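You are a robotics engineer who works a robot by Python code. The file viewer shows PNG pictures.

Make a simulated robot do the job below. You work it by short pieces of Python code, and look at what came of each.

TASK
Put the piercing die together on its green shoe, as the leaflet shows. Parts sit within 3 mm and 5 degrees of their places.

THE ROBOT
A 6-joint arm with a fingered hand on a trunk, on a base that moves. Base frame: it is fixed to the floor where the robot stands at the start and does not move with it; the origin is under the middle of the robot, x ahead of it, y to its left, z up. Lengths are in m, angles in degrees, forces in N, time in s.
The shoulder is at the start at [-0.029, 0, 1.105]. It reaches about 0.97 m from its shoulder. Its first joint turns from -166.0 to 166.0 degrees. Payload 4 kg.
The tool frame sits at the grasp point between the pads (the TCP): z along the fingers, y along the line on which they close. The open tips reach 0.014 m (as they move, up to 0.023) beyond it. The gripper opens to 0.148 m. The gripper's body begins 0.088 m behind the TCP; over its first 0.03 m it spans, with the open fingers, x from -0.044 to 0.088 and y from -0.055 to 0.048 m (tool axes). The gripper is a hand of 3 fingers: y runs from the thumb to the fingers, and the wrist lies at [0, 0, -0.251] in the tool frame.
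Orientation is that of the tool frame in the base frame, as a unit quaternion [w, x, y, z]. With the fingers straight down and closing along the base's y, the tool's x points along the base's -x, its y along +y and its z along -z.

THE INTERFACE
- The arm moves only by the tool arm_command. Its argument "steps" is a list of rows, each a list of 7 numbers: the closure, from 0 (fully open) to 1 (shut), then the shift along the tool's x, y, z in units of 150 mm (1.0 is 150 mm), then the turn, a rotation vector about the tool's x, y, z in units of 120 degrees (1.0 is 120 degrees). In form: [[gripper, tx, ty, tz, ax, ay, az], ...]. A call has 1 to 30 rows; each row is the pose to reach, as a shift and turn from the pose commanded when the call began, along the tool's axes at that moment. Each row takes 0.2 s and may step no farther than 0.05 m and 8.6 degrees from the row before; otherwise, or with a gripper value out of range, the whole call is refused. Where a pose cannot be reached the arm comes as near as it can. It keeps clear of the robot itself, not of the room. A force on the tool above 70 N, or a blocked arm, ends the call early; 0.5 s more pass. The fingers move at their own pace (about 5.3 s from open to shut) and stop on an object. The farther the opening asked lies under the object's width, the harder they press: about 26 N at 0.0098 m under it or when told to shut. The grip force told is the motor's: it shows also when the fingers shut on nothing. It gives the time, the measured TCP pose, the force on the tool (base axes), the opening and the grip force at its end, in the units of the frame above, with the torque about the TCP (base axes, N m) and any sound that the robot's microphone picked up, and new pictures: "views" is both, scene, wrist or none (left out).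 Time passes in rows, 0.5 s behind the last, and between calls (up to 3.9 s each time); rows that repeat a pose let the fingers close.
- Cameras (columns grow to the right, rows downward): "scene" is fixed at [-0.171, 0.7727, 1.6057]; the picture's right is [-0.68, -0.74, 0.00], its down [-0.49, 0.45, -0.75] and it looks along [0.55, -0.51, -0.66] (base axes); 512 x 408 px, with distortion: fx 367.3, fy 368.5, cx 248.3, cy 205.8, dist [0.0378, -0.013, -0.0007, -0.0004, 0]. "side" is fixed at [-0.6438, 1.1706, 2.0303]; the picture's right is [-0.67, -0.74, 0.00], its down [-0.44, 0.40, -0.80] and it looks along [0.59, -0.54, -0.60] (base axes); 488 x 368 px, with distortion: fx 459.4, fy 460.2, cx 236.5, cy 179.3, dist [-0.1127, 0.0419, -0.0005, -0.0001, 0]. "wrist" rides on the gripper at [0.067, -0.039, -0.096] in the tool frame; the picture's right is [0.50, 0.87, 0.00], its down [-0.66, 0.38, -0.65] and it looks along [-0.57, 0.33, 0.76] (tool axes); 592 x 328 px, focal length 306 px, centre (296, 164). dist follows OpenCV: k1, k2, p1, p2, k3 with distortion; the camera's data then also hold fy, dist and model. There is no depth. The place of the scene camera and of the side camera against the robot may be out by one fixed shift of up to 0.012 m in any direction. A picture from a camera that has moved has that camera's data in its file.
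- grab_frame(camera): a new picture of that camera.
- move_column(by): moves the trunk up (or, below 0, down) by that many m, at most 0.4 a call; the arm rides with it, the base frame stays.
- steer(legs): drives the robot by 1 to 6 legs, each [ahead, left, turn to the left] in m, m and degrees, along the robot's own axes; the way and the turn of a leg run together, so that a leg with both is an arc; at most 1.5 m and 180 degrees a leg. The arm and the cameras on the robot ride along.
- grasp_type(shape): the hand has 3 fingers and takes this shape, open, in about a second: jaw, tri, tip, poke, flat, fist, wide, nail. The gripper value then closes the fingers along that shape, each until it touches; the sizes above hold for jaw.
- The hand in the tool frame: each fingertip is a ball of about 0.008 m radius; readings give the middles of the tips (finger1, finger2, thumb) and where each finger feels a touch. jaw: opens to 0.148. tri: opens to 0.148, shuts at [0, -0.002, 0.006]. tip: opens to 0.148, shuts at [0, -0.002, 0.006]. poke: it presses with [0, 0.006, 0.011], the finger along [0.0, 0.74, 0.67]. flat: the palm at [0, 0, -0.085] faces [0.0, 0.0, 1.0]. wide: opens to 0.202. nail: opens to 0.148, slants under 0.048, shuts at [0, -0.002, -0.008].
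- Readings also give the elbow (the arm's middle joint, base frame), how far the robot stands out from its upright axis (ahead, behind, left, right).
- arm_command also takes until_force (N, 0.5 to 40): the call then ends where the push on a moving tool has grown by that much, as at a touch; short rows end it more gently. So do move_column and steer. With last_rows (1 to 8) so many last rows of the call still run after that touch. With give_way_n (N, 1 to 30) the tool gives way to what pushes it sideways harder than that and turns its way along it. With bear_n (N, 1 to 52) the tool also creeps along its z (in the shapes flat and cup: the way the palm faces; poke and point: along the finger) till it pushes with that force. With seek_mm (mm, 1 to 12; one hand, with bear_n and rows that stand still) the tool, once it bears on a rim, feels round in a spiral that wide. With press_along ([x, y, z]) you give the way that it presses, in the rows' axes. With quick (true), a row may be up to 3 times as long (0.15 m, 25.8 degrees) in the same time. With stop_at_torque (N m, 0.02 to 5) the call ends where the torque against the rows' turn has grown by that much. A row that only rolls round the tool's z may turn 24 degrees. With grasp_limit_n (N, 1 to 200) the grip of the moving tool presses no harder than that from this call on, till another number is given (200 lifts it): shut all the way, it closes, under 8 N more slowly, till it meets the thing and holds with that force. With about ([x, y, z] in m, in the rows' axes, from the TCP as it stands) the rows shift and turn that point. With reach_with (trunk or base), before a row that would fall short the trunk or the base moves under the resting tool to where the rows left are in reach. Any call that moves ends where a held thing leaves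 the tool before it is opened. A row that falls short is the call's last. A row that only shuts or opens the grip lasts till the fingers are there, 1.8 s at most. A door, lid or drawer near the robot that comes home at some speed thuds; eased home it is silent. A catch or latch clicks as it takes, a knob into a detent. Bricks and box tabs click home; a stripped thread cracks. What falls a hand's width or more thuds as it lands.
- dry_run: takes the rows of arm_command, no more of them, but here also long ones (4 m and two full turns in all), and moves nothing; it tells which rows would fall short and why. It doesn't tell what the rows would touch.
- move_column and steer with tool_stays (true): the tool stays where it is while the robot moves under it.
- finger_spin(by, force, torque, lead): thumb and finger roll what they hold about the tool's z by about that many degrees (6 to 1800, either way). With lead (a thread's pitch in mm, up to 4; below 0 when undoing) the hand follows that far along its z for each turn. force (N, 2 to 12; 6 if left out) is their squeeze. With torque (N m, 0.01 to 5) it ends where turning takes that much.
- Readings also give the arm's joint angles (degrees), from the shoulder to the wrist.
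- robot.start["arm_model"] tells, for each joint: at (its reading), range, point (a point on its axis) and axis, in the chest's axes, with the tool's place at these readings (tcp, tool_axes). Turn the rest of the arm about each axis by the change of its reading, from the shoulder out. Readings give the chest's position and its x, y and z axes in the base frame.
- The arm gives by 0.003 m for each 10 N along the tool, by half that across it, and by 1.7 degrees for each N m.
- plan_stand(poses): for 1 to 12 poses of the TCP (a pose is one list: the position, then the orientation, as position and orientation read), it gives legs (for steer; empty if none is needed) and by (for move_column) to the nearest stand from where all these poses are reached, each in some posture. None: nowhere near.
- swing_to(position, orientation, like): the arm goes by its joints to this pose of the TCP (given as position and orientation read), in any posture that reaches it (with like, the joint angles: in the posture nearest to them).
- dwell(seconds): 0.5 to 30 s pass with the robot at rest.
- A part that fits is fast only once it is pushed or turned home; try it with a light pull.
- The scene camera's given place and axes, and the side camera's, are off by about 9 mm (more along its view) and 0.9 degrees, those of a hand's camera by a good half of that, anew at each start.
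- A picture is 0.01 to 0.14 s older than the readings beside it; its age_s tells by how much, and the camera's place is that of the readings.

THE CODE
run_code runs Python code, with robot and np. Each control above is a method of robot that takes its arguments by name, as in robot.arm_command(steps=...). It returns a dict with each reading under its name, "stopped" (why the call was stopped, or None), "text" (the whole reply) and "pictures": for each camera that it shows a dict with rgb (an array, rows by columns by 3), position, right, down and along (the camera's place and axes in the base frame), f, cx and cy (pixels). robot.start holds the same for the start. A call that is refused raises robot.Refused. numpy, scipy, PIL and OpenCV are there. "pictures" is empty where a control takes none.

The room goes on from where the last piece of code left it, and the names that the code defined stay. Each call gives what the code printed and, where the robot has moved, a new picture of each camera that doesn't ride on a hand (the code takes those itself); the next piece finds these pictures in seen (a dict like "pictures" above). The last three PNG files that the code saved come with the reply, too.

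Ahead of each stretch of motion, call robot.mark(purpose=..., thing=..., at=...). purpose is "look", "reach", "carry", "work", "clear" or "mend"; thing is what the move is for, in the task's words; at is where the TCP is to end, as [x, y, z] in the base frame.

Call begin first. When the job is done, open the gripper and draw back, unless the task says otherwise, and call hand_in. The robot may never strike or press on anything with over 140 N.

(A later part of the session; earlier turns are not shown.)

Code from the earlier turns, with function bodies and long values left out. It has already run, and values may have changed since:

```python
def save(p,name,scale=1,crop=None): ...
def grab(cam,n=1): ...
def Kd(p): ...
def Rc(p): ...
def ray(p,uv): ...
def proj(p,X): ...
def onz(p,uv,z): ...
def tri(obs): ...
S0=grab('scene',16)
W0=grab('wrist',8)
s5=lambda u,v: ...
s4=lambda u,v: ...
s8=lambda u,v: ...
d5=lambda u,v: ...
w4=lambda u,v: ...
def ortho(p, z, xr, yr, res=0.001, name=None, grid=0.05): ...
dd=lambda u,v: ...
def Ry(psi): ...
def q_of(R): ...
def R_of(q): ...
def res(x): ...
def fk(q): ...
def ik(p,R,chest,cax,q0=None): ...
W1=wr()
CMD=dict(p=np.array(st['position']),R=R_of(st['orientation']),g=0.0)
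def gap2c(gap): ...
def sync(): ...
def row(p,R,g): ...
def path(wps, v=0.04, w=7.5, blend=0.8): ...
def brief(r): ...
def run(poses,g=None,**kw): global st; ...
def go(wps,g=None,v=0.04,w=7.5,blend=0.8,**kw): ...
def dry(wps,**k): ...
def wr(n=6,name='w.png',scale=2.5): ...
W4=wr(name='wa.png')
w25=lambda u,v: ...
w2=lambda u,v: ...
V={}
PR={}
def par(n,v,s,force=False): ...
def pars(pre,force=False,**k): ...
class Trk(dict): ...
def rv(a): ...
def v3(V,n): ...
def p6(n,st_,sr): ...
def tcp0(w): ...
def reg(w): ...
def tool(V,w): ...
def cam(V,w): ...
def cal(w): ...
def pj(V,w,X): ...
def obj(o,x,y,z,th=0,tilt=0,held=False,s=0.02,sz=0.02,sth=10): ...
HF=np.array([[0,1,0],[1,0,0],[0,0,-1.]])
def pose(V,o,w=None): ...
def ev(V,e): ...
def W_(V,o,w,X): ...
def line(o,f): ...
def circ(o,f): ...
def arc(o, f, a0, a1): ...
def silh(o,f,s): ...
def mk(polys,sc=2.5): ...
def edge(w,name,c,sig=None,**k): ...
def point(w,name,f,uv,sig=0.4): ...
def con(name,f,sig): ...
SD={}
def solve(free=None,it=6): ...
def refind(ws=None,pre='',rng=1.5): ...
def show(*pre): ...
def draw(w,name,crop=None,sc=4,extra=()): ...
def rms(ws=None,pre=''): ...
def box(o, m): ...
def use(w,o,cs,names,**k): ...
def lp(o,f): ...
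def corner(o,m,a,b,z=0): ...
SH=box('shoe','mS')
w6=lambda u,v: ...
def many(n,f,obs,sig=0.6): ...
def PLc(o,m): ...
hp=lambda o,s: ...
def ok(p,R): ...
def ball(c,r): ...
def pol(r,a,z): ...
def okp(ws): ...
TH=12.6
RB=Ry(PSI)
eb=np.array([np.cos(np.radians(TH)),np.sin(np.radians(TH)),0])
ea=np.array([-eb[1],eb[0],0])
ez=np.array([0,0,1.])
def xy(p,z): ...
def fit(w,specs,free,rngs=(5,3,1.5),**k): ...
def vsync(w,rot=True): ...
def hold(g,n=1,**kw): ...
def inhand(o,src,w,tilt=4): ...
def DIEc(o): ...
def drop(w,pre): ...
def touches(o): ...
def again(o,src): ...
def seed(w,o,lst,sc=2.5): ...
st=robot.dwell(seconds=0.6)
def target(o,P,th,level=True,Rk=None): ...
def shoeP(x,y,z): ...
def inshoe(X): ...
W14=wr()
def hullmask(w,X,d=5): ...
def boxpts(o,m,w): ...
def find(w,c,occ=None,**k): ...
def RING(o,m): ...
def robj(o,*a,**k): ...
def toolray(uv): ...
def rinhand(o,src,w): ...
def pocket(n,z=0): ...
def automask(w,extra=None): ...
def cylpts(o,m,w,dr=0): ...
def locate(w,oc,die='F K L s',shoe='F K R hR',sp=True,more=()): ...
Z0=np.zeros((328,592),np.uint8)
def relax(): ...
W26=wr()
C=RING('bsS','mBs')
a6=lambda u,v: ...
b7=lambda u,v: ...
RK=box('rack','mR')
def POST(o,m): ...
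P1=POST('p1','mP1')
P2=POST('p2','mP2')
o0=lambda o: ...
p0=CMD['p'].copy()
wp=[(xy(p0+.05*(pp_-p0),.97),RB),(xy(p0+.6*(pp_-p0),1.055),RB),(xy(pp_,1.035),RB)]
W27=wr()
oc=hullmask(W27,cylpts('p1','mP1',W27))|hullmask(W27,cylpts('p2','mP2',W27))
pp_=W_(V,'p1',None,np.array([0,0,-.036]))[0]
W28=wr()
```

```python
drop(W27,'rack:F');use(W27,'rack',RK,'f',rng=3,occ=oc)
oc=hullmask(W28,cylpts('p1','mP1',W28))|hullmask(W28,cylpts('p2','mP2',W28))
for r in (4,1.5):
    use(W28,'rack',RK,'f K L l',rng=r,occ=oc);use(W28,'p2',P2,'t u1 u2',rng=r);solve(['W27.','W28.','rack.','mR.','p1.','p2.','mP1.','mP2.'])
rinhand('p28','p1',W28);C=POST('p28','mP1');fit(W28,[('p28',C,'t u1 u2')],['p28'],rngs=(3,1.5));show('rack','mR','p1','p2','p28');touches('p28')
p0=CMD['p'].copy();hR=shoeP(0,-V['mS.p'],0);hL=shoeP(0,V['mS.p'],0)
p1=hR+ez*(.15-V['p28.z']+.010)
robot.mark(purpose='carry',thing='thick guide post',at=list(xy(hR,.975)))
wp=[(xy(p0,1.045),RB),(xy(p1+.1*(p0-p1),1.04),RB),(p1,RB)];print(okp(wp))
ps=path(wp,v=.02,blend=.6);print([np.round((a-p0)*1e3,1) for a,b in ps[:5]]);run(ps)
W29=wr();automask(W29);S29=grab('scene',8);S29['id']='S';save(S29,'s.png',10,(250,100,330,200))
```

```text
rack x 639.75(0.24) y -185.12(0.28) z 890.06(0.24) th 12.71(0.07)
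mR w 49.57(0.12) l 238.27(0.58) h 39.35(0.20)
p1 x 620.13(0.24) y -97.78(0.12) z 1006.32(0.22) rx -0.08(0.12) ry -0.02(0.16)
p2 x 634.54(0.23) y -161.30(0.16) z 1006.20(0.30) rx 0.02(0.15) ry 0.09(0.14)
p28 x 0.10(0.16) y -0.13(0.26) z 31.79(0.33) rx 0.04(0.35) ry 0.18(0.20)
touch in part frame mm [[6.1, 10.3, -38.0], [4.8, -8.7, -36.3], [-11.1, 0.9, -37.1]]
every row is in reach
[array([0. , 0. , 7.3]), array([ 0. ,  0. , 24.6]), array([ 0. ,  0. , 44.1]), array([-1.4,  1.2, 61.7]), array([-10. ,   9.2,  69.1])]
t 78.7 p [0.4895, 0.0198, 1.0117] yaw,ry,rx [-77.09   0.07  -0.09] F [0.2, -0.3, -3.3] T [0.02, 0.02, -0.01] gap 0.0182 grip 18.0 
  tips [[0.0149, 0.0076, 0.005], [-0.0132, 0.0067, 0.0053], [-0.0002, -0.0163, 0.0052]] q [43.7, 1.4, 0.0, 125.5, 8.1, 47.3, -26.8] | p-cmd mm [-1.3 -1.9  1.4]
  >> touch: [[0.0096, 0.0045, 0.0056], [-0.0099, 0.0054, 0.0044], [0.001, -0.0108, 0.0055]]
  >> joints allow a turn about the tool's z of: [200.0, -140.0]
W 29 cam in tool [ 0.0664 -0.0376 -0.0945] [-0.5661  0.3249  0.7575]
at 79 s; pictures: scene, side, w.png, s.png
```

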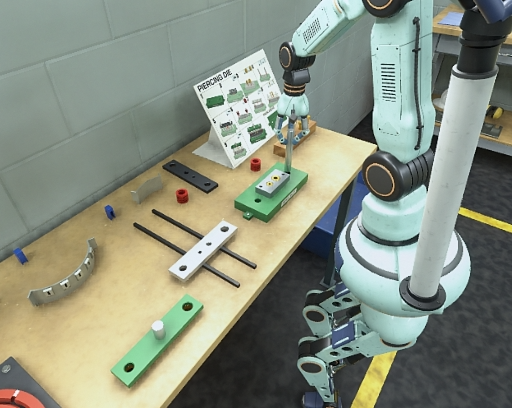

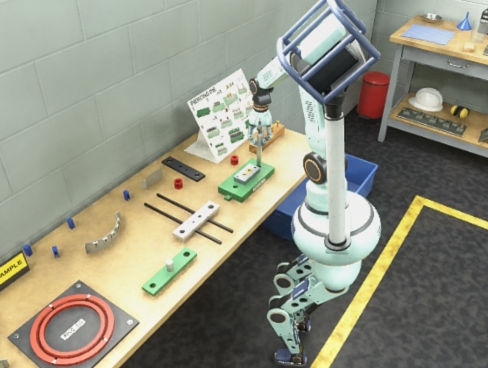

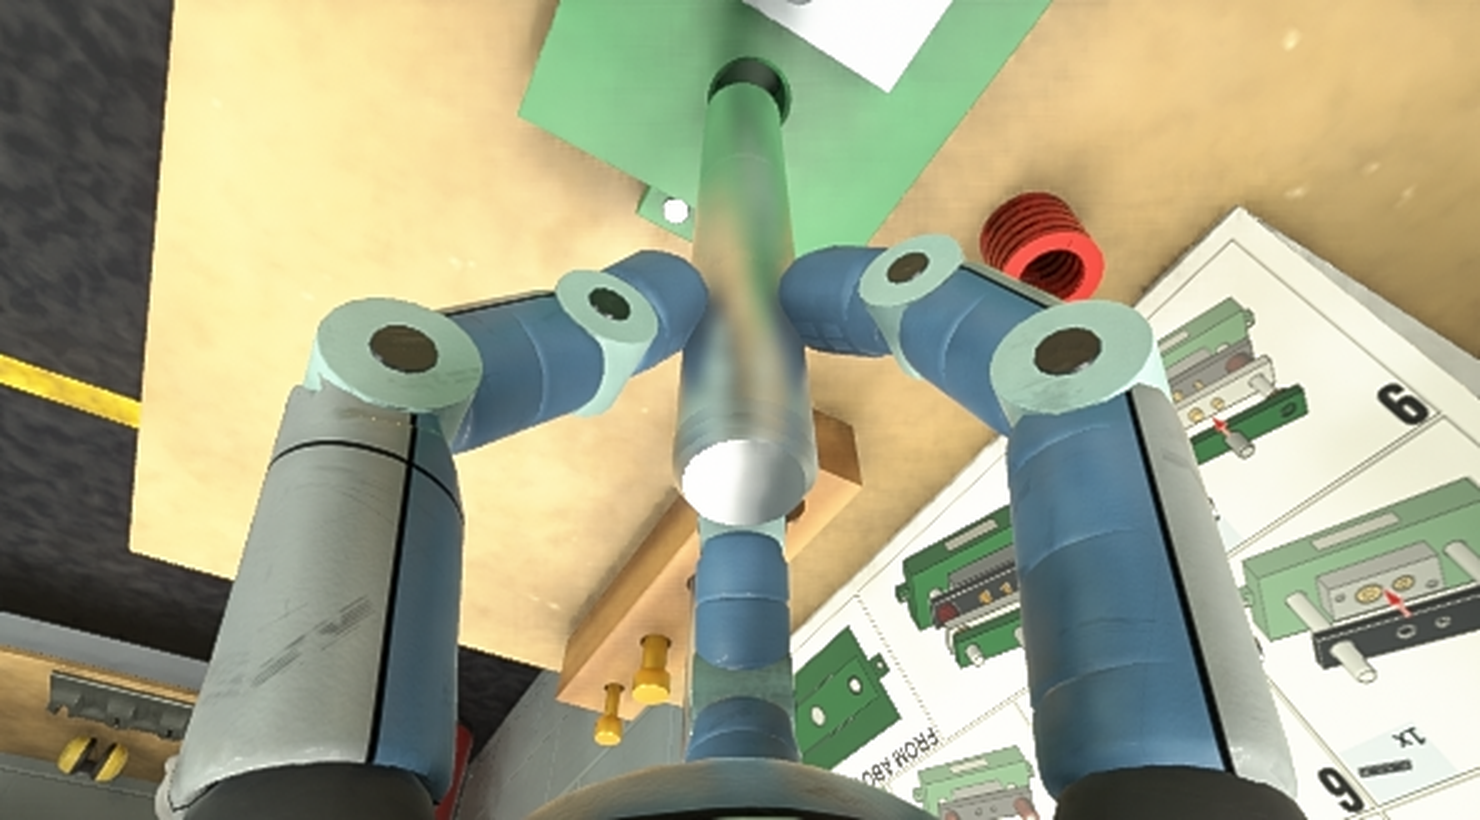

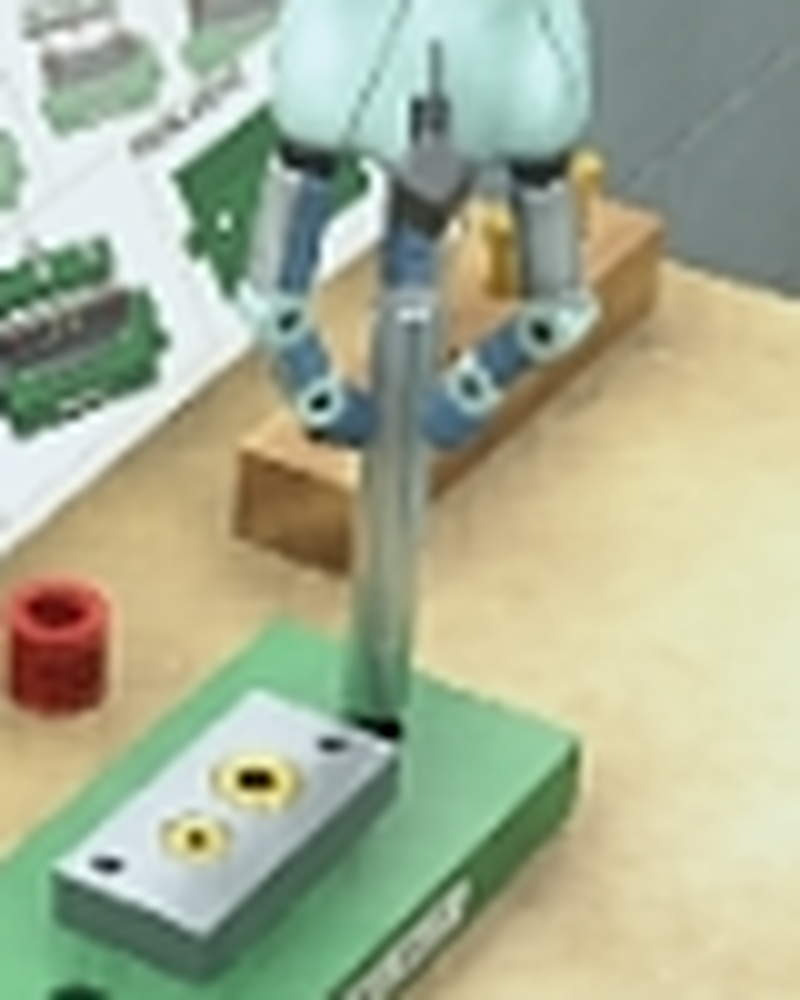

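```python
def viaw(c,w0):
    # a held part's curve, seen by a fixed camera
    return c
_pose=pose
def pose(V,o,w=None):
    if w is not None and 'with' in w: w=w['with']
    return _pose(V,o,w)
S29['with']=W29
def touchcon(o,m,key):
    for i,t in enumerate(st['touch']):
        if t is None or not len(t): continue
        def f(V,t=np.array(t)): p,R=pose(V,o);return np.linalg.norm((R.T@(HF.T@t-p))[:2])-V[m+'.r']
        con(key+str(i),f,0.0007)
again('p29','p28');C=POST('p29','mP1');touchcon('p29','mP1','t29');PR['p29.z']=(V['p28.z']-.0003,.0007)
C['bt']=arc('p29',lambda V:(0,0,-V['mP1.h']+.001,V['mP1.r']),-60,60)
fit(W29,[('p29',C,'t s1 s2 bt')],['p29'],rngs=(5,3,1.5))
oc=hullmask(W29,cylpts('p29','mP1',W29),3);locate(W29,oc,die='K R')
use(S29,'p29',C,'bt',rng=1.5);solve(['p29.','mP1.h'])
show('p29','mP1','W29');rms([W29,S29])
def report(o,w,L): print('foot',inshoe(W_(V,o,w,np.array([0,0,-L]))),'top',inshoe(W_(V,o,w,np.zeros(3))))
report('p29',W29,V['mP1.h']);draw(W29,'w.png',(240,0,360,110),11,[SH['hR']]);draw(S29,'s.png',(270,150,305,185),25,[SH['hR'],C['bt']])
```

```text
p29 x -0.49(0.14) y 0.32(0.23) z 31.63(0.27) rx -0.66(0.22) ry -0.48(0.13)
mP1 r 10.95(0.05) ri 9.04(0.07) h 150.41(1.88)
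W29 tx 0.18(0.14) rx -0.02(0.06) ty -0.13(0.15) ry 0.03(0.06) tz -0.78(0.17) rz 0.03(0.03)
W29 p29:t -0.10/0.29; W29 p29:s1 -0.00/0.33; W29 p29:s2 -0.02/0.21; W29 p29:bt -0.03/0.14; W29 dieS:K 0.01/0.06; W29 dieS:R -0.01/0.12; W29 shoe:F 0.01/0.23; W29 shoe:K -0.12/0.18; W29 shoe:R -0.02/0.37; W29 shoe:hR -1.62/1.40; W29 sp1:s2 -0.01/0.14; W29 sp1:bt 0.01/0.10
foot [[ -0.71 -88.15   9.45]] top [[ -1.56 -86.32 159.84]]
at 79 s; pictures: w.png, s.png
```

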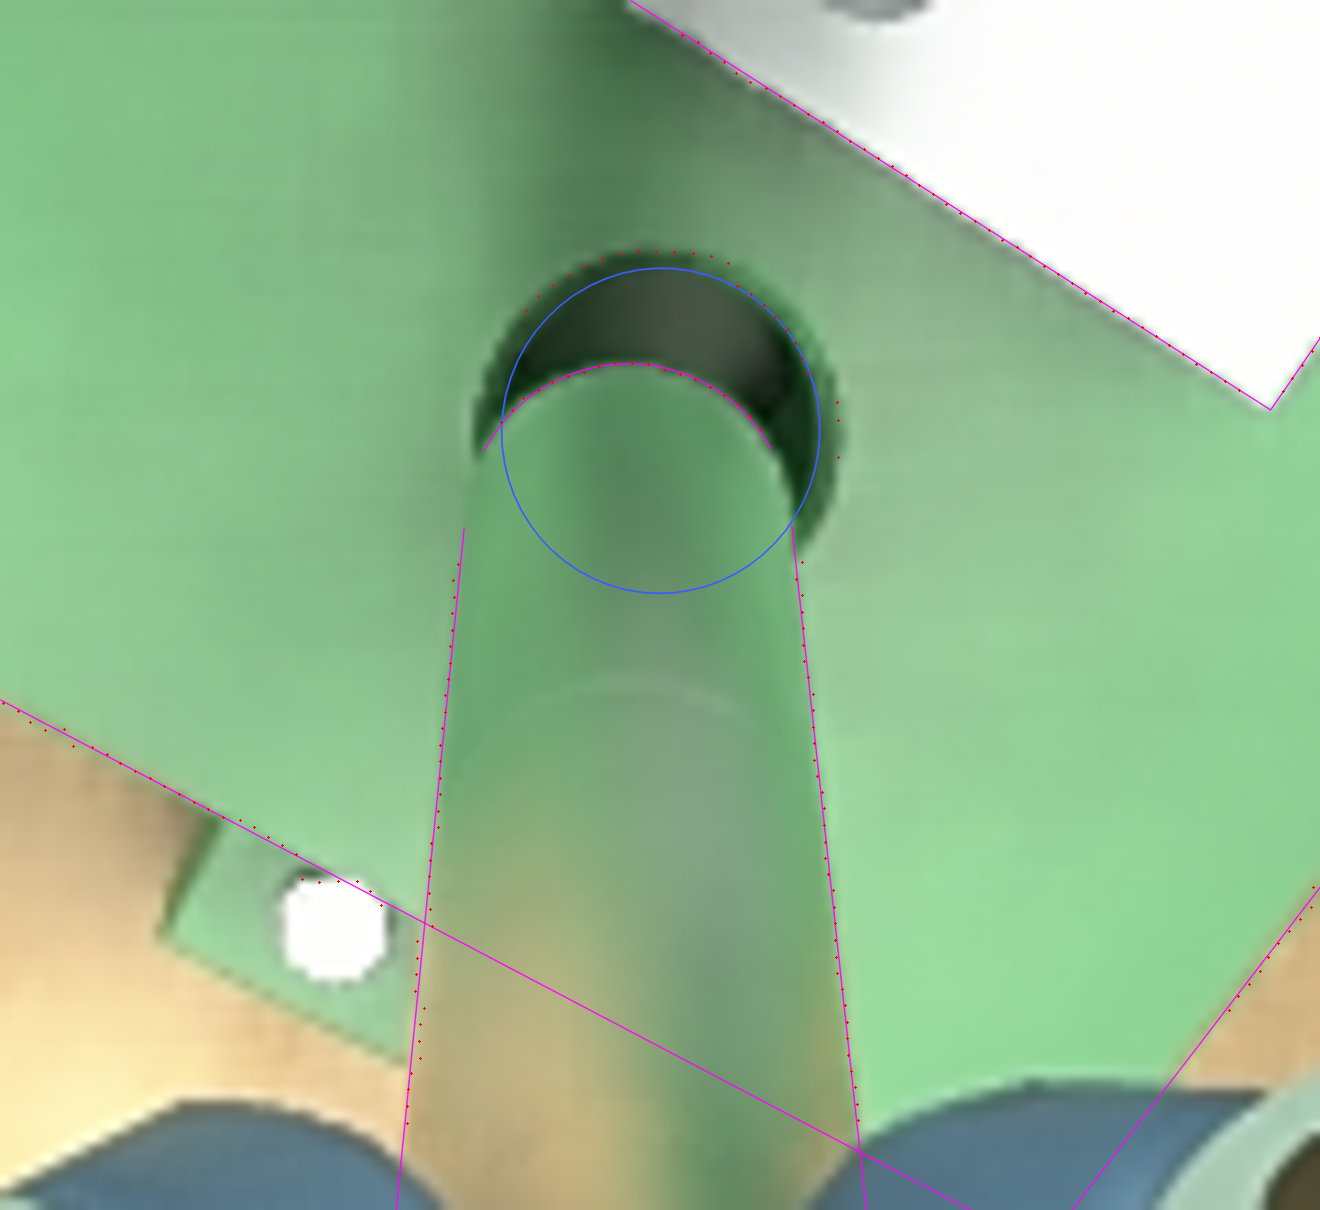

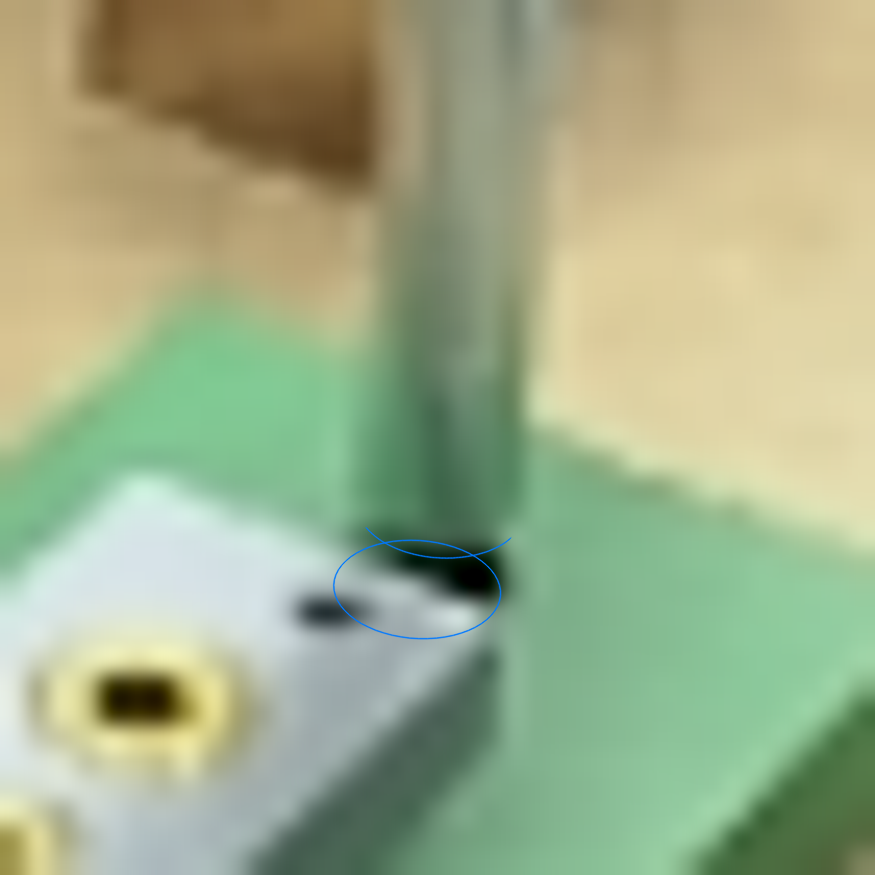

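```python
vsync(W29);Lp=V['mP1.h'];p1,R1=target('p29',hR+ez*(Lp+.002),TH)
go([(p1,R1)],v=.005,blend=.4)
W30=wr();automask(W30)
def fitpost(o,src,m,w,cs='t s1 s2 bt'):
    again(o,src);C=POST(o,m);touchcon(o,m,'t'+o);PR[o+'.z']=(V[src+'.z'],.0007)
    C['bt']=arc(o,lambda V:(0,0,-V[m+'.h']+.001,V[m+'.r']),-60,60);fit(w,[(o,C,cs)],[o],rngs=(4,2,1.5));return C
fitpost('p30','p29','mP1',W30)
locate(W30,hullmask(W30,cylpts('p30','mP1',W30),3),die='K R',shoe='F K R');show('p30');report('p30',W30,Lp);draw(W30,'w.png',(240,0,360,110),8,[SH['hR']])
```

```text
vsync mm [-0.7 -2.   0. ] deg [-0.07  0.14  0.27]
t 79.8 p [0.4896, 0.0215, 1.0024] yaw,ry,rx [-77.66   0.07   0.64] F [0.0, 1.4, -4.2] T [-0.01, 0.01, 0.03] gap 0.0182 grip 18.0 
  tips [[0.0149, 0.0076, 0.005], [-0.0132, 0.0067, 0.0053], [-0.0002, -0.0163, 0.0052]] q [43.6, 2.3, 0.0, 126.0, 9.1, 46.1, -27.0] | p-cmd mm [-1.4 -0.3 -0.4]
  >> touch: [[0.0105, 0.0049, 0.0051], [-0.0093, 0.0048, 0.0053], [0.0007, -0.0112, 0.005]]
  >> joints allow a turn about the tool's z of: [200.0, -140.0]
W 30 cam in tool [ 0.0677 -0.0367 -0.0963] [-0.5666  0.3256  0.7569]
p30 x -0.60(0.13) y 0.57(0.22) z 31.80(0.25) rx -0.79(0.07) ry -0.44(0.05)
foot [[  0.76 -84.13   1.58]] top [[ -0.35 -83.78 151.99]]
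at 80 s; pictures: scene, side, w.png
```

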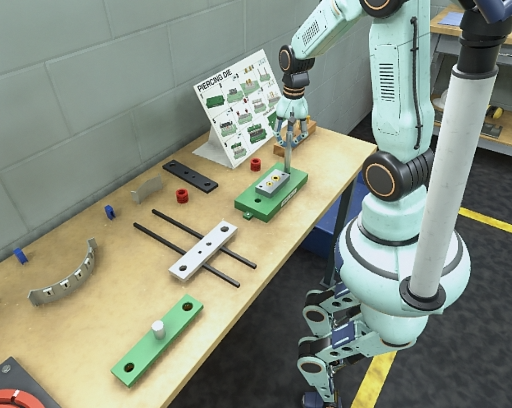

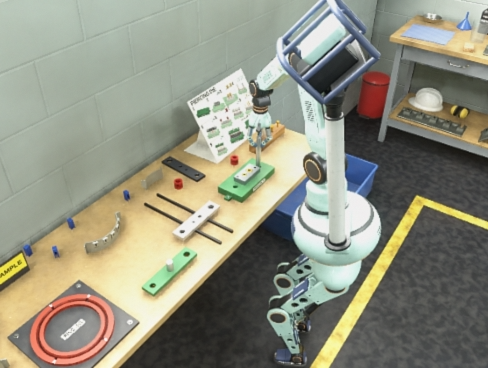

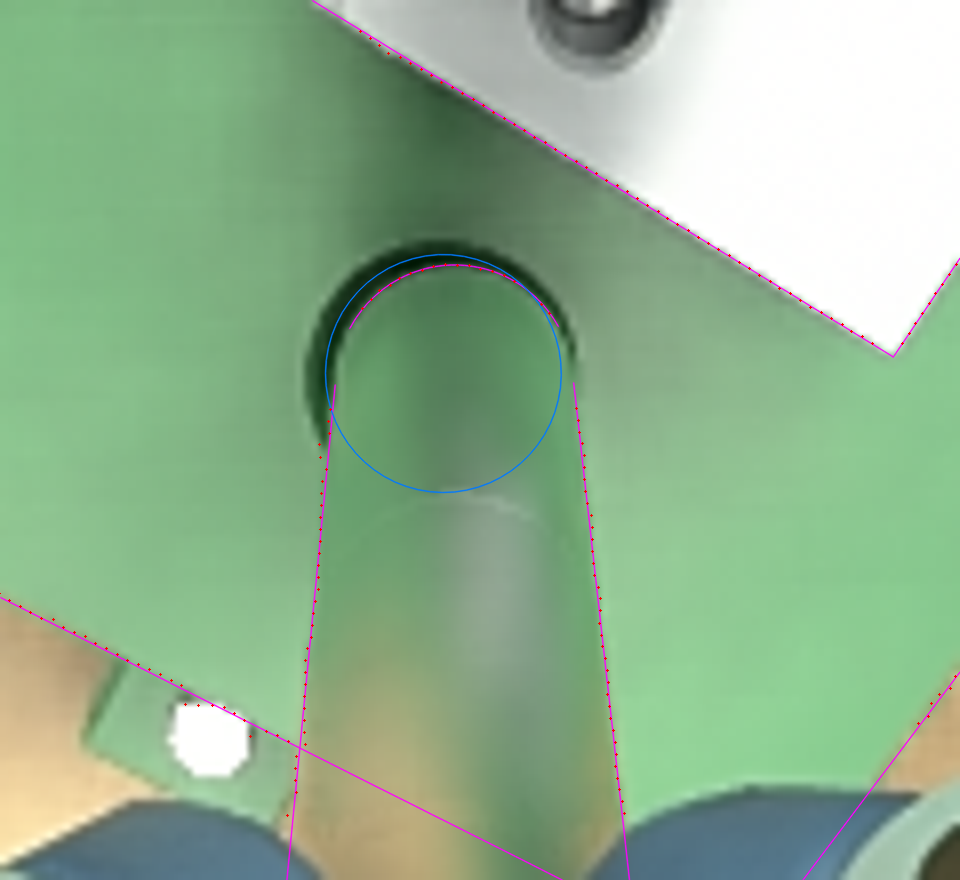

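```python
p0=CMD['p']-.0005*eb-.0008*ea
go([(p0-.002*ez,None),(p0-.036*ez,None)],v=.004,blend=.3,until_force=10)
W31=wr();automask(W31)
fitpost('p31','p30','mP1',W31,'t u1 u2')
locate(W31,hullmask(W31,cylpts('p31','mP1',W31),3),die='K R F',shoe='F K R');show('p31');report('p31',W31,Lp)
```

```text
t 82.3 p [0.4907, 0.0232, 0.9737] yaw,ry,rx [-77.66   0.07   0.64] F [0.5, -0.3, -1.4] T [-0.04, 0.02, 0.0] gap 0.0186 grip 17.8 
  tips [[0.015, 0.0079, 0.0056], [-0.0132, 0.0067, 0.0053], [-0.0002, -0.0163, 0.0052]] q [43.0, 5.4, 0.0, 127.7, 9.8, 41.2, -27.5] | p-cmd mm [-0.   2.3  6.9]
  >> touch: [[0.0097, 0.0054, 0.0052], [-0.0089, 0.0052, 0.0041], [0.0008, -0.0108, 0.0046]]
  >> joints allow a turn about the tool's z of: [200.0, -140.0]
  >> stopped in row 10: the force on the tool changed by as much as was asked; the commanded pose now lies on the row's line, as far along as the tool got
  stopped: stopped in row 10: the force on the tool changed by as much as was asked; the commanded pose now lies on the row's line, as far along as the tool got
W 31 cam in tool [ 0.0657 -0.0375 -0.096 ] [-0.5657  0.3252  0.7577]
p31 x -0.58(0.14) y 1.59(0.22) z 32.20(0.25) rx -2.32(0.29) ry -0.39(0.19)
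foot [[  1.09 -86.6  -26.3 ]] top [[  0.16 -82.21 124.05]]
at 82 s; pictures: scene, side, w.png
```

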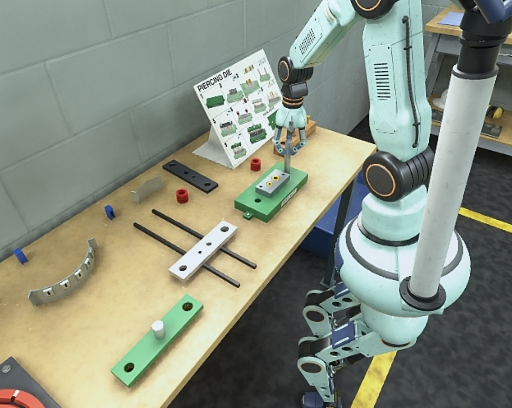

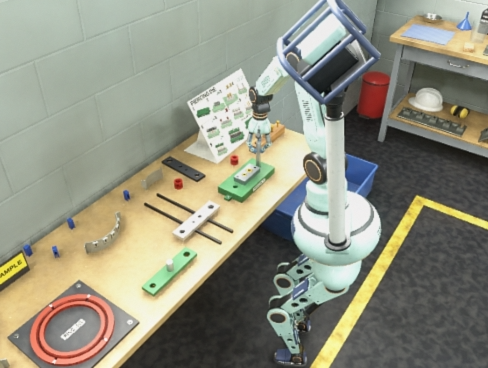

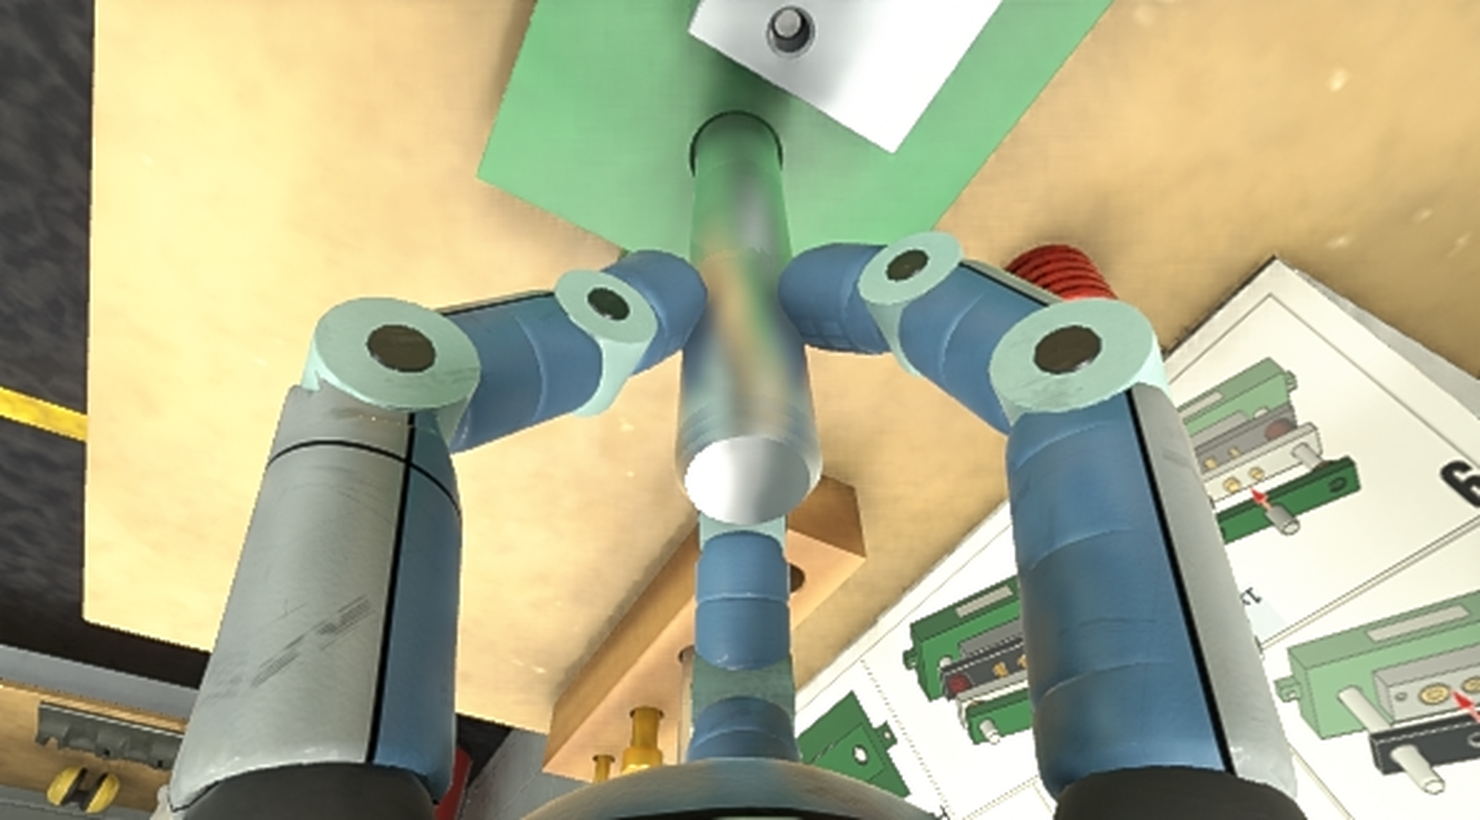

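```python
par('mS.dep',.026,.005);c=arc('shoe',lambda V:(0,V['mS.p'],-V['mS.dep'],.0092),140,220)
edge(W4,'holebot',c,rng=3,thr=2);solve(['mS.dep']);print(V['mS.dep'],SD['mS.dep']);draw(W4,'wa.png',(345,0,400,40),14)
C=POST('p31','mP1');use(W31,'p31',C,'s1 s2',rng=2,tr=(0,.8));solve(['p31.']);report('p31',W31,.124);draw(W31,'w.png',(240,20,360,220),6)
print(tool(V,W30)[0],tool(V,W31)[0])
```

```text
0.027189008494534334 0.0002605477894456386
foot [[  0.8  -85.67   0.04]] top [[  0.2  -82.26 123.99]]
[0.4909 0.0226 1.0022] [0.4912 0.0232 0.9739]
at 82 s; pictures: wa.png, w.png
```

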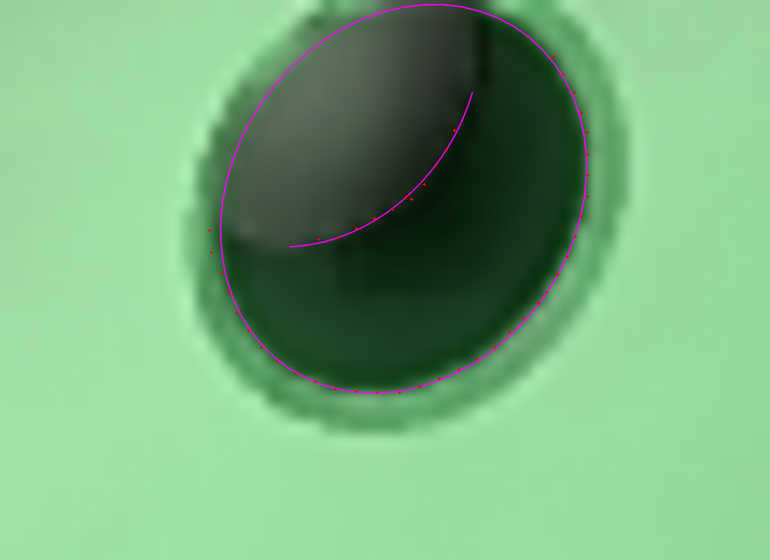

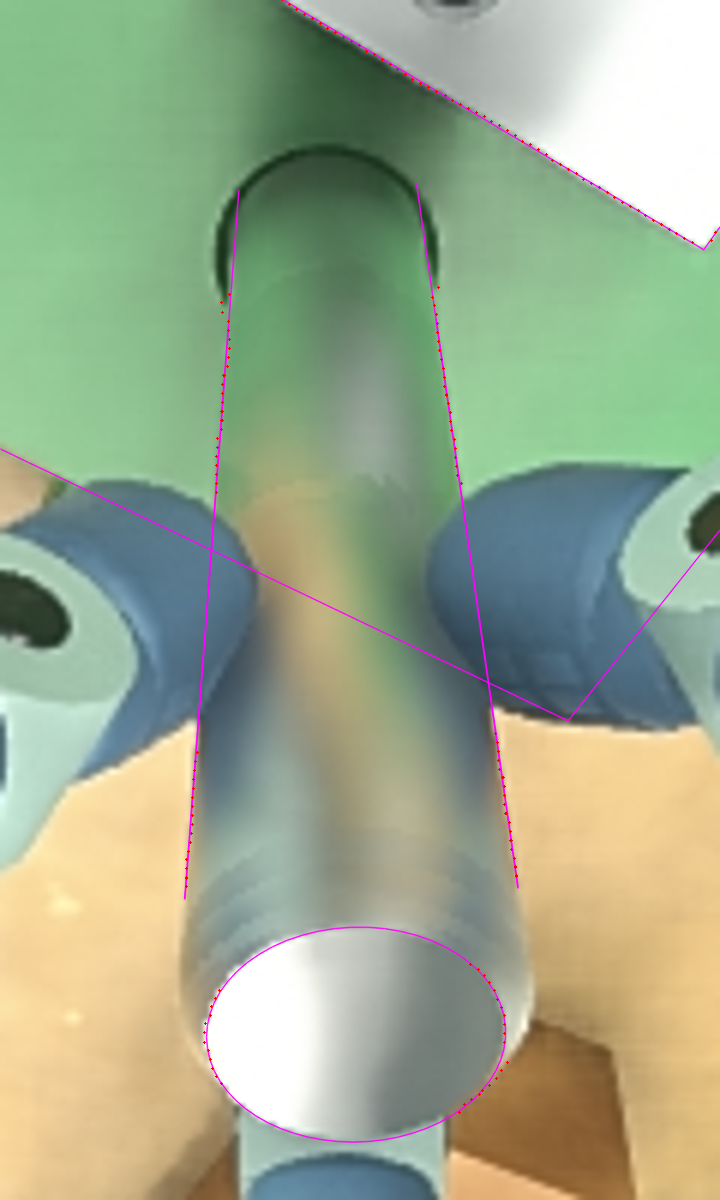

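```python
vsync(W31);robot.mark(purpose='clear',thing='thick guide post',at=list(xy(CMD['p'],1.04)))
hold(gap2c(.04))
W32=wr(name='wa.png');automask(W32)
robj('pR',*(hR+.124*ez),tilt=2,s=.004,sz=.003);PRc=POST('pR','mP1')
locate(W32,hullmask(W32,cylpts('pR','mP1',W32),5),die='K R F',shoe='F K R')
def footcon(o,s):
    def f(V): p,R=pose(V,'shoe');return ((W_(V,o,None,np.array([0,0,-.124]))[0]-p)@R)[:2]-[0,s*V['mS.p']]
    con('foot'+o,f,.0004)
footcon('pR',-1);fit(W32,[('pR',PRc,'t u1 u2')],['pR'],rngs=(6,3,1.5));report('pR',None,.124)
vsync(W32);p0=CMD['p'].copy();pp_=v3(V,'p2.')
robot.mark(purpose='reach',thing='thin guide post',at=list(xy(pp_,.975)))
wp=[(xy(p0,1.055),RB),(xy(p0+.9*(pp_-p0),1.05),RB),(xy(pp_,1.03),RB)];print(okp(wp));ps=path(wp,v=.03,blend=.6);print([np.round((a-p0)*1e3,1) for a,b in ps[:4]]);run(ps)
W33=wr();automask(W33)
oc=hullmask(W33,cylpts('p2','mP2',W33))
for r in (4,1.5): use(W33,'rack',RK,'f K R',rng=r,occ=oc);use(W33,'p2',P2,'t u1 u2',rng=r);solve(['W33.'])
rms([W33]);show('W33');draw(W33,'w.png',None,2.5)
```

```text
vsync mm [0.5 0.  0.2] deg [-0.01  0.1  -0.  ]
t 83.3 p [0.4908, 0.0232, 0.9734] yaw,ry,rx [-77.66   0.07   0.64] F [0.7, 0.8, 0.0] T [0.0, -0.02, 0.01] gap 0.0421 grip 0.1 
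  tips [[0.0242, 0.0136, 0.005], [-0.025, 0.0138, 0.0046], [-0.0003, -0.0288, 0.0062]] q [43.0, 5.5, 0.0, 127.8, 9.9, 41.2, -27.6] | p-cmd mm [-0.4 -0.  -0.5]
  >> mean force: [-0.03, -0.33, 0.33]
  >> joints allow a turn about the tool's z of: [200.0, -140.0]
W 32 cam in tool [ 0.0655 -0.0376 -0.096 ] [-0.5652  0.3255  0.7581]
foot [[  0.   -85.31  -0.11]] top [[ -1.78 -85.53 123.88]]
vsync mm [-0.  -0.  -0.2] deg [ 0.04 -0.02 -0.02]
every row is in reach
[array([ 0. ,  0. , 10.3]), array([ 0. ,  0. , 34.7]), array([ 0.6, -0.7, 61.8]), array([ 7.6, -9.7, 78.3])]
t 86.4 p [0.6351, -0.1601, 1.0302] yaw,ry,rx [-77.09   0.5    0.11] F [-0.1, 0.0, -0.4] T [0.0, 0.02, 0.01] gap 0.042 grip 0.0 
  tips [[0.0242, 0.0136, 0.005], [-0.0254, 0.0138, 0.006], [0.0003, -0.027, 0.0063]] q [60.7, 27.5, 0.0, 84.9, 8.1, 64.1, -41.9] | p-cmd mm [0.6 1.2 0.2]
  >> joints allow a turn about the tool's z of: [210.0, -130.0]
W 33 cam in tool [ 0.0661 -0.0367 -0.0949] [-0.5673  0.3266  0.7559]
W33 rack:f -0.13/0.13; W33 rack:K 0.15/0.28; W33 rack:R -0.43/0.56; W33 p2:t 0.04/0.31; W33 p2:u1 -0.04/0.23; W33 p2:u2 -0.02/0.33
W33 tx 0.24(0.15) rx 0.16(0.05) ty 0.26(0.15) ry 0.18(0.04) tz -0.27(0.32) rz 0.01(0.06)
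at 86 s; pictures: scene, side, wa.png, w.png
```

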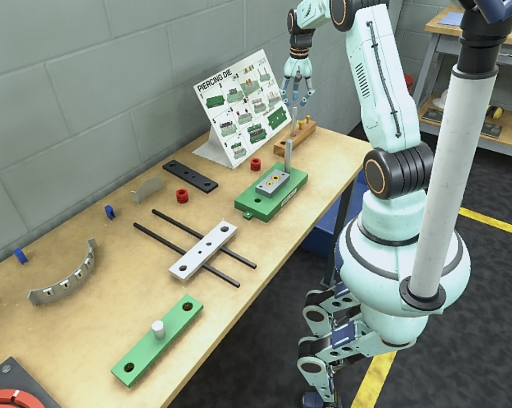

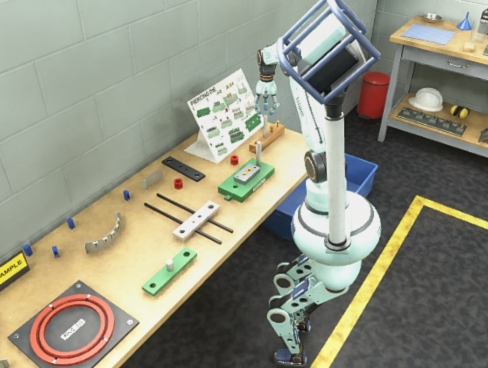

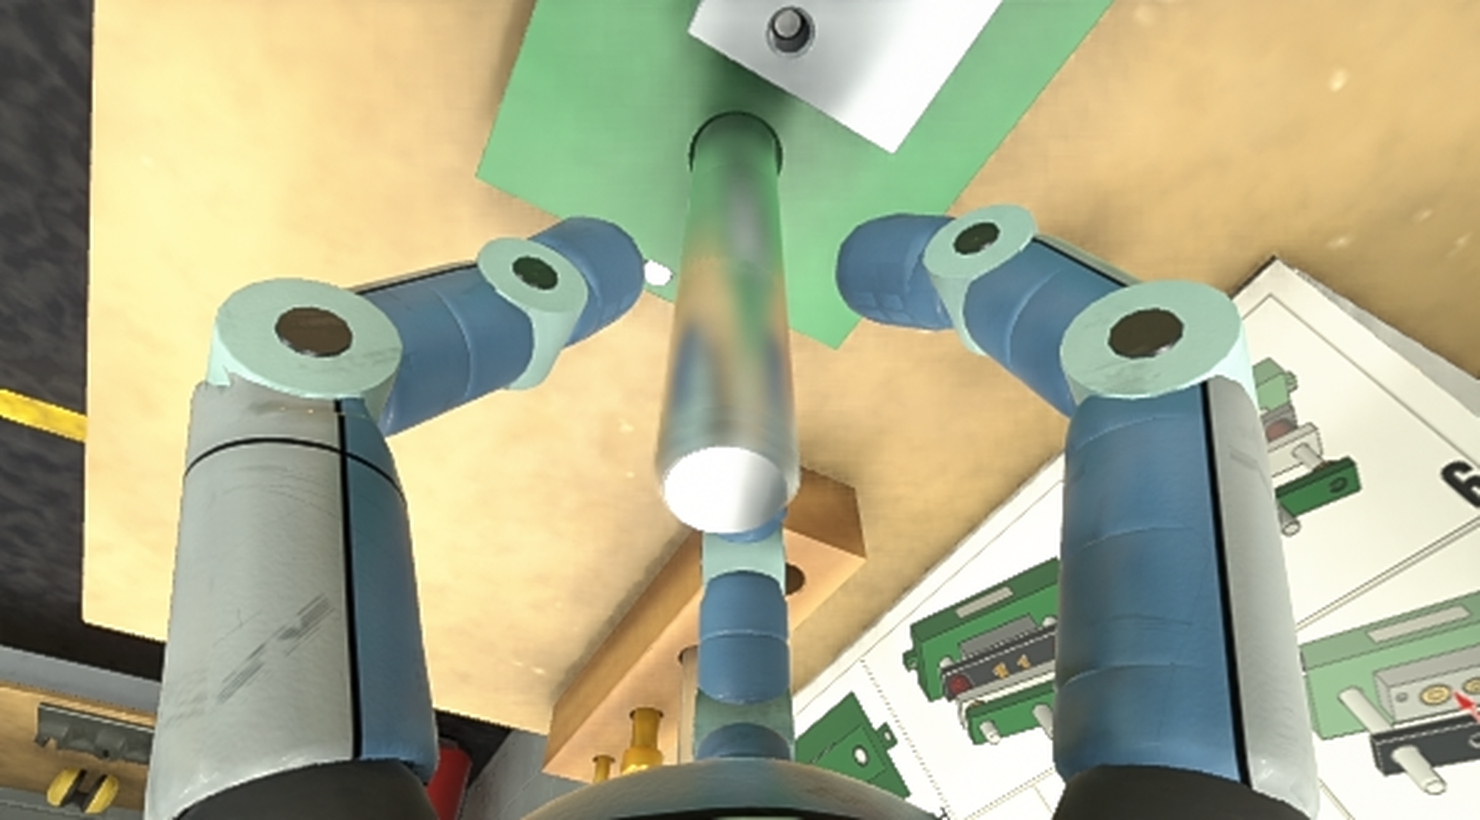

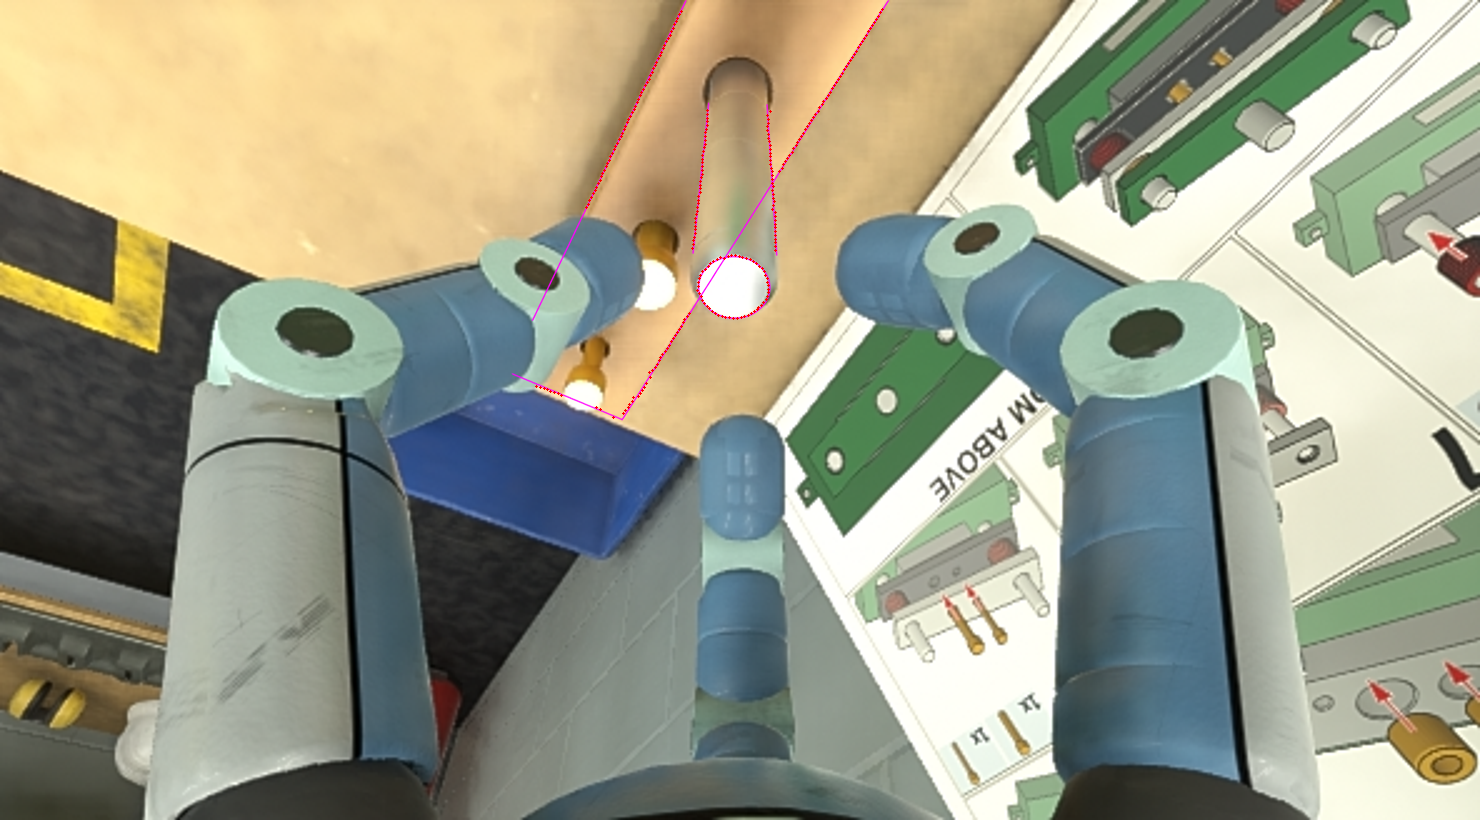

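```python
vsync(W33);pp_=W_(V,'p2',None,np.array([0,0,-.036]))[0]
go([(xy(pp_,1.022),RB),(xy(pp_,.975),RB)],g=gap2c(.035),v=.018,blend=.6)
hold(1.0,grasp_limit_n=16)
W34=wr(name='wa.png');automask(W34)
oc=hullmask(W34,cylpts('p2','mP2',W34))
for r in (4,1.5): use(W34,'rack',RK,'f K R',rng=r,occ=oc);solve(['W34.'])
rinhand('p34','p2',W34);C=POST('p34','mP2');PR['p34.z']=(V['p34.z'],.0007);touchcon('p34','mP2','t34');fit(W34,[('p34',C,'t u1 u2')],['p34'],rngs=(4,1.5));show('p34');touches('p34')
if 0.011<st['finger_gap']<0.019 and all(t is not None and len(t) for t in st['touch']):
    p0=CMD['p'].copy();p1=hL+ez*(.15-V['p34.z']+.008)
    robot.mark(purpose='carry',thing='thin guide post',at=list(xy(hL,.975)))
    wp=[(xy(p0,1.06),RB),([0.55,0.07,1.06],RB),(xy(hL+.012*eb,1.05),RB),(p1,RB)];print(okp(wp))
    ps=path(wp,v=.025,blend=.6);print([np.round((a-p0)*1e3,1) for a,b in ps[:4]]);run(ps)
    W35=wr();automask(W35);V['mP2.h']=Lp
    fitpost('p35','p34','mP2',W35)
    oc=hullmask(W35,cylpts('p35','mP2',W35),3)|hullmask(W35,cylpts('pR','mP1',W35),5);locate(W35,oc,die='F K L',shoe='F K L');show('p35');rms([W35]);report('p35',W35,Lp);draw(W35,'w.png',(180,0,420,260),5,[SH['hL']])
```

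```text
vsync mm [ 1.8  1.4 -0.5] deg [0.25 0.68 0.3 ]
t 87.7 p [0.634, -0.1632, 0.9756] yaw,ry,rx [-77.5   -0.43  -0.2 ] F [0.1, 0.4, 0.2] T [0.0, 0.0, 0.0] gap 0.0352 grip 0.1 
  tips [[0.0211, 0.0124, 0.0059], [-0.0216, 0.0126, 0.0059], [-0.0001, -0.0247, 0.0057]] q [60.4, 30.4, 0.0, 89.8, 9.1, 55.4, -42.8] | p-cmd mm [-0.5 -1.9  0.6]
  >> joints allow a turn about the tool's z of: [210.0, -130.0]
t 89.2 p [0.6339, -0.1631, 0.9757] yaw,ry,rx [-77.5   -0.43  -0.2 ] F [0.7, 0.5, 0.3] T [0.01, 0.0, -0.01] gap 0.0141 grip 10.6 
  tips [[0.013, 0.0081, 0.0062], [-0.012, 0.0071, 0.0049], [-0.0001, -0.0133, 0.0054]] q [60.4, 30.4, 0.0, 89.8, 9.2, 55.4, -42.8] | p-cmd mm [-0.6 -1.8  0.7]
  >> mean force: [0.13, 0.09, 0.33]
  >> touch: [[0.0092, 0.0047, 0.0062], [-0.0067, 0.0043, 0.0054], [0.0011, -0.0076, 0.0049]]
  >> joints allow a turn about the tool's z of: [210.0, -130.0]
W 34 cam in tool [ 0.0669 -0.0376 -0.0952] [-0.5671  0.3274  0.7558]
p34 x 0.92(0.35) y 1.26(0.44) z 30.89(0.52) rx -0.38(0.43) ry 0.24(0.32)
touch in part frame mm [[3.9, 8.2, -37.0], [3.5, -7.7, -36.3], [-8.4, 0.1, -35.8]]
every row is in reach
[array([-0. ,  0. ,  9.1]), array([-0. ,  0. , 30.4]), array([-0. ,  0. , 54.6]), array([-1. ,  2.7, 76. ])]
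t 94.3 p [0.4539, 0.186, 1.0077] yaw,ry,rx [-77.5   -0.43  -0.2 ] F [-0.1, -0.3, -3.0] T [-0.01, 0.02, 0.01] gap 0.013 grip 15.7 
  tips [[0.013, 0.0081, 0.0062], [-0.0112, 0.007, 0.0053], [-0.0005, -0.0131, 0.0061]] q [14.3, -2.4, 0.0, 128.6, 2.5, 45.1, 6.6] | p-cmd mm [ 0.2 -1.3 -1.5]
  >> touch: [[0.0094, 0.0051, 0.0057], [-0.0069, 0.0043, 0.0048], [0.0018, -0.0075, 0.0067]]
  >> joints allow a turn about the tool's z of: [160.0, -180.0]
W 35 cam in tool [ 0.0668 -0.0386 -0.0949] [-0.5659  0.3263  0.7571]
p35 x 0.46(0.23) y 1.46(0.31) z 31.35(0.36) rx -0.86(0.09) ry -0.44(0.08)
W35 p35:t -0.17/0.68; W35 p35:s1 0.11/0.44; W35 p35:s2 0.02/0.17; W35 p35:bt -0.04/0.14; W35 dieS:F -0.03/0.07; W35 dieS:K -0.25/0.25; W35 dieS:L 0.42/0.45; W35 shoe:F 0.22/0.32; W35 shoe:K -0.11/0.34; W35 shoe:L -0.22/0.24; W35 sp1:of -0.09/0.12; W35 sp1:i 0.09/0.58; W35 sp1:s2 -0.01/0.16
foot [[ 2.09 82.31  6.21]] top [[  0.06  84.94 156.58]]
at 94 s; pictures: scene, side, wa.png, w.png
```

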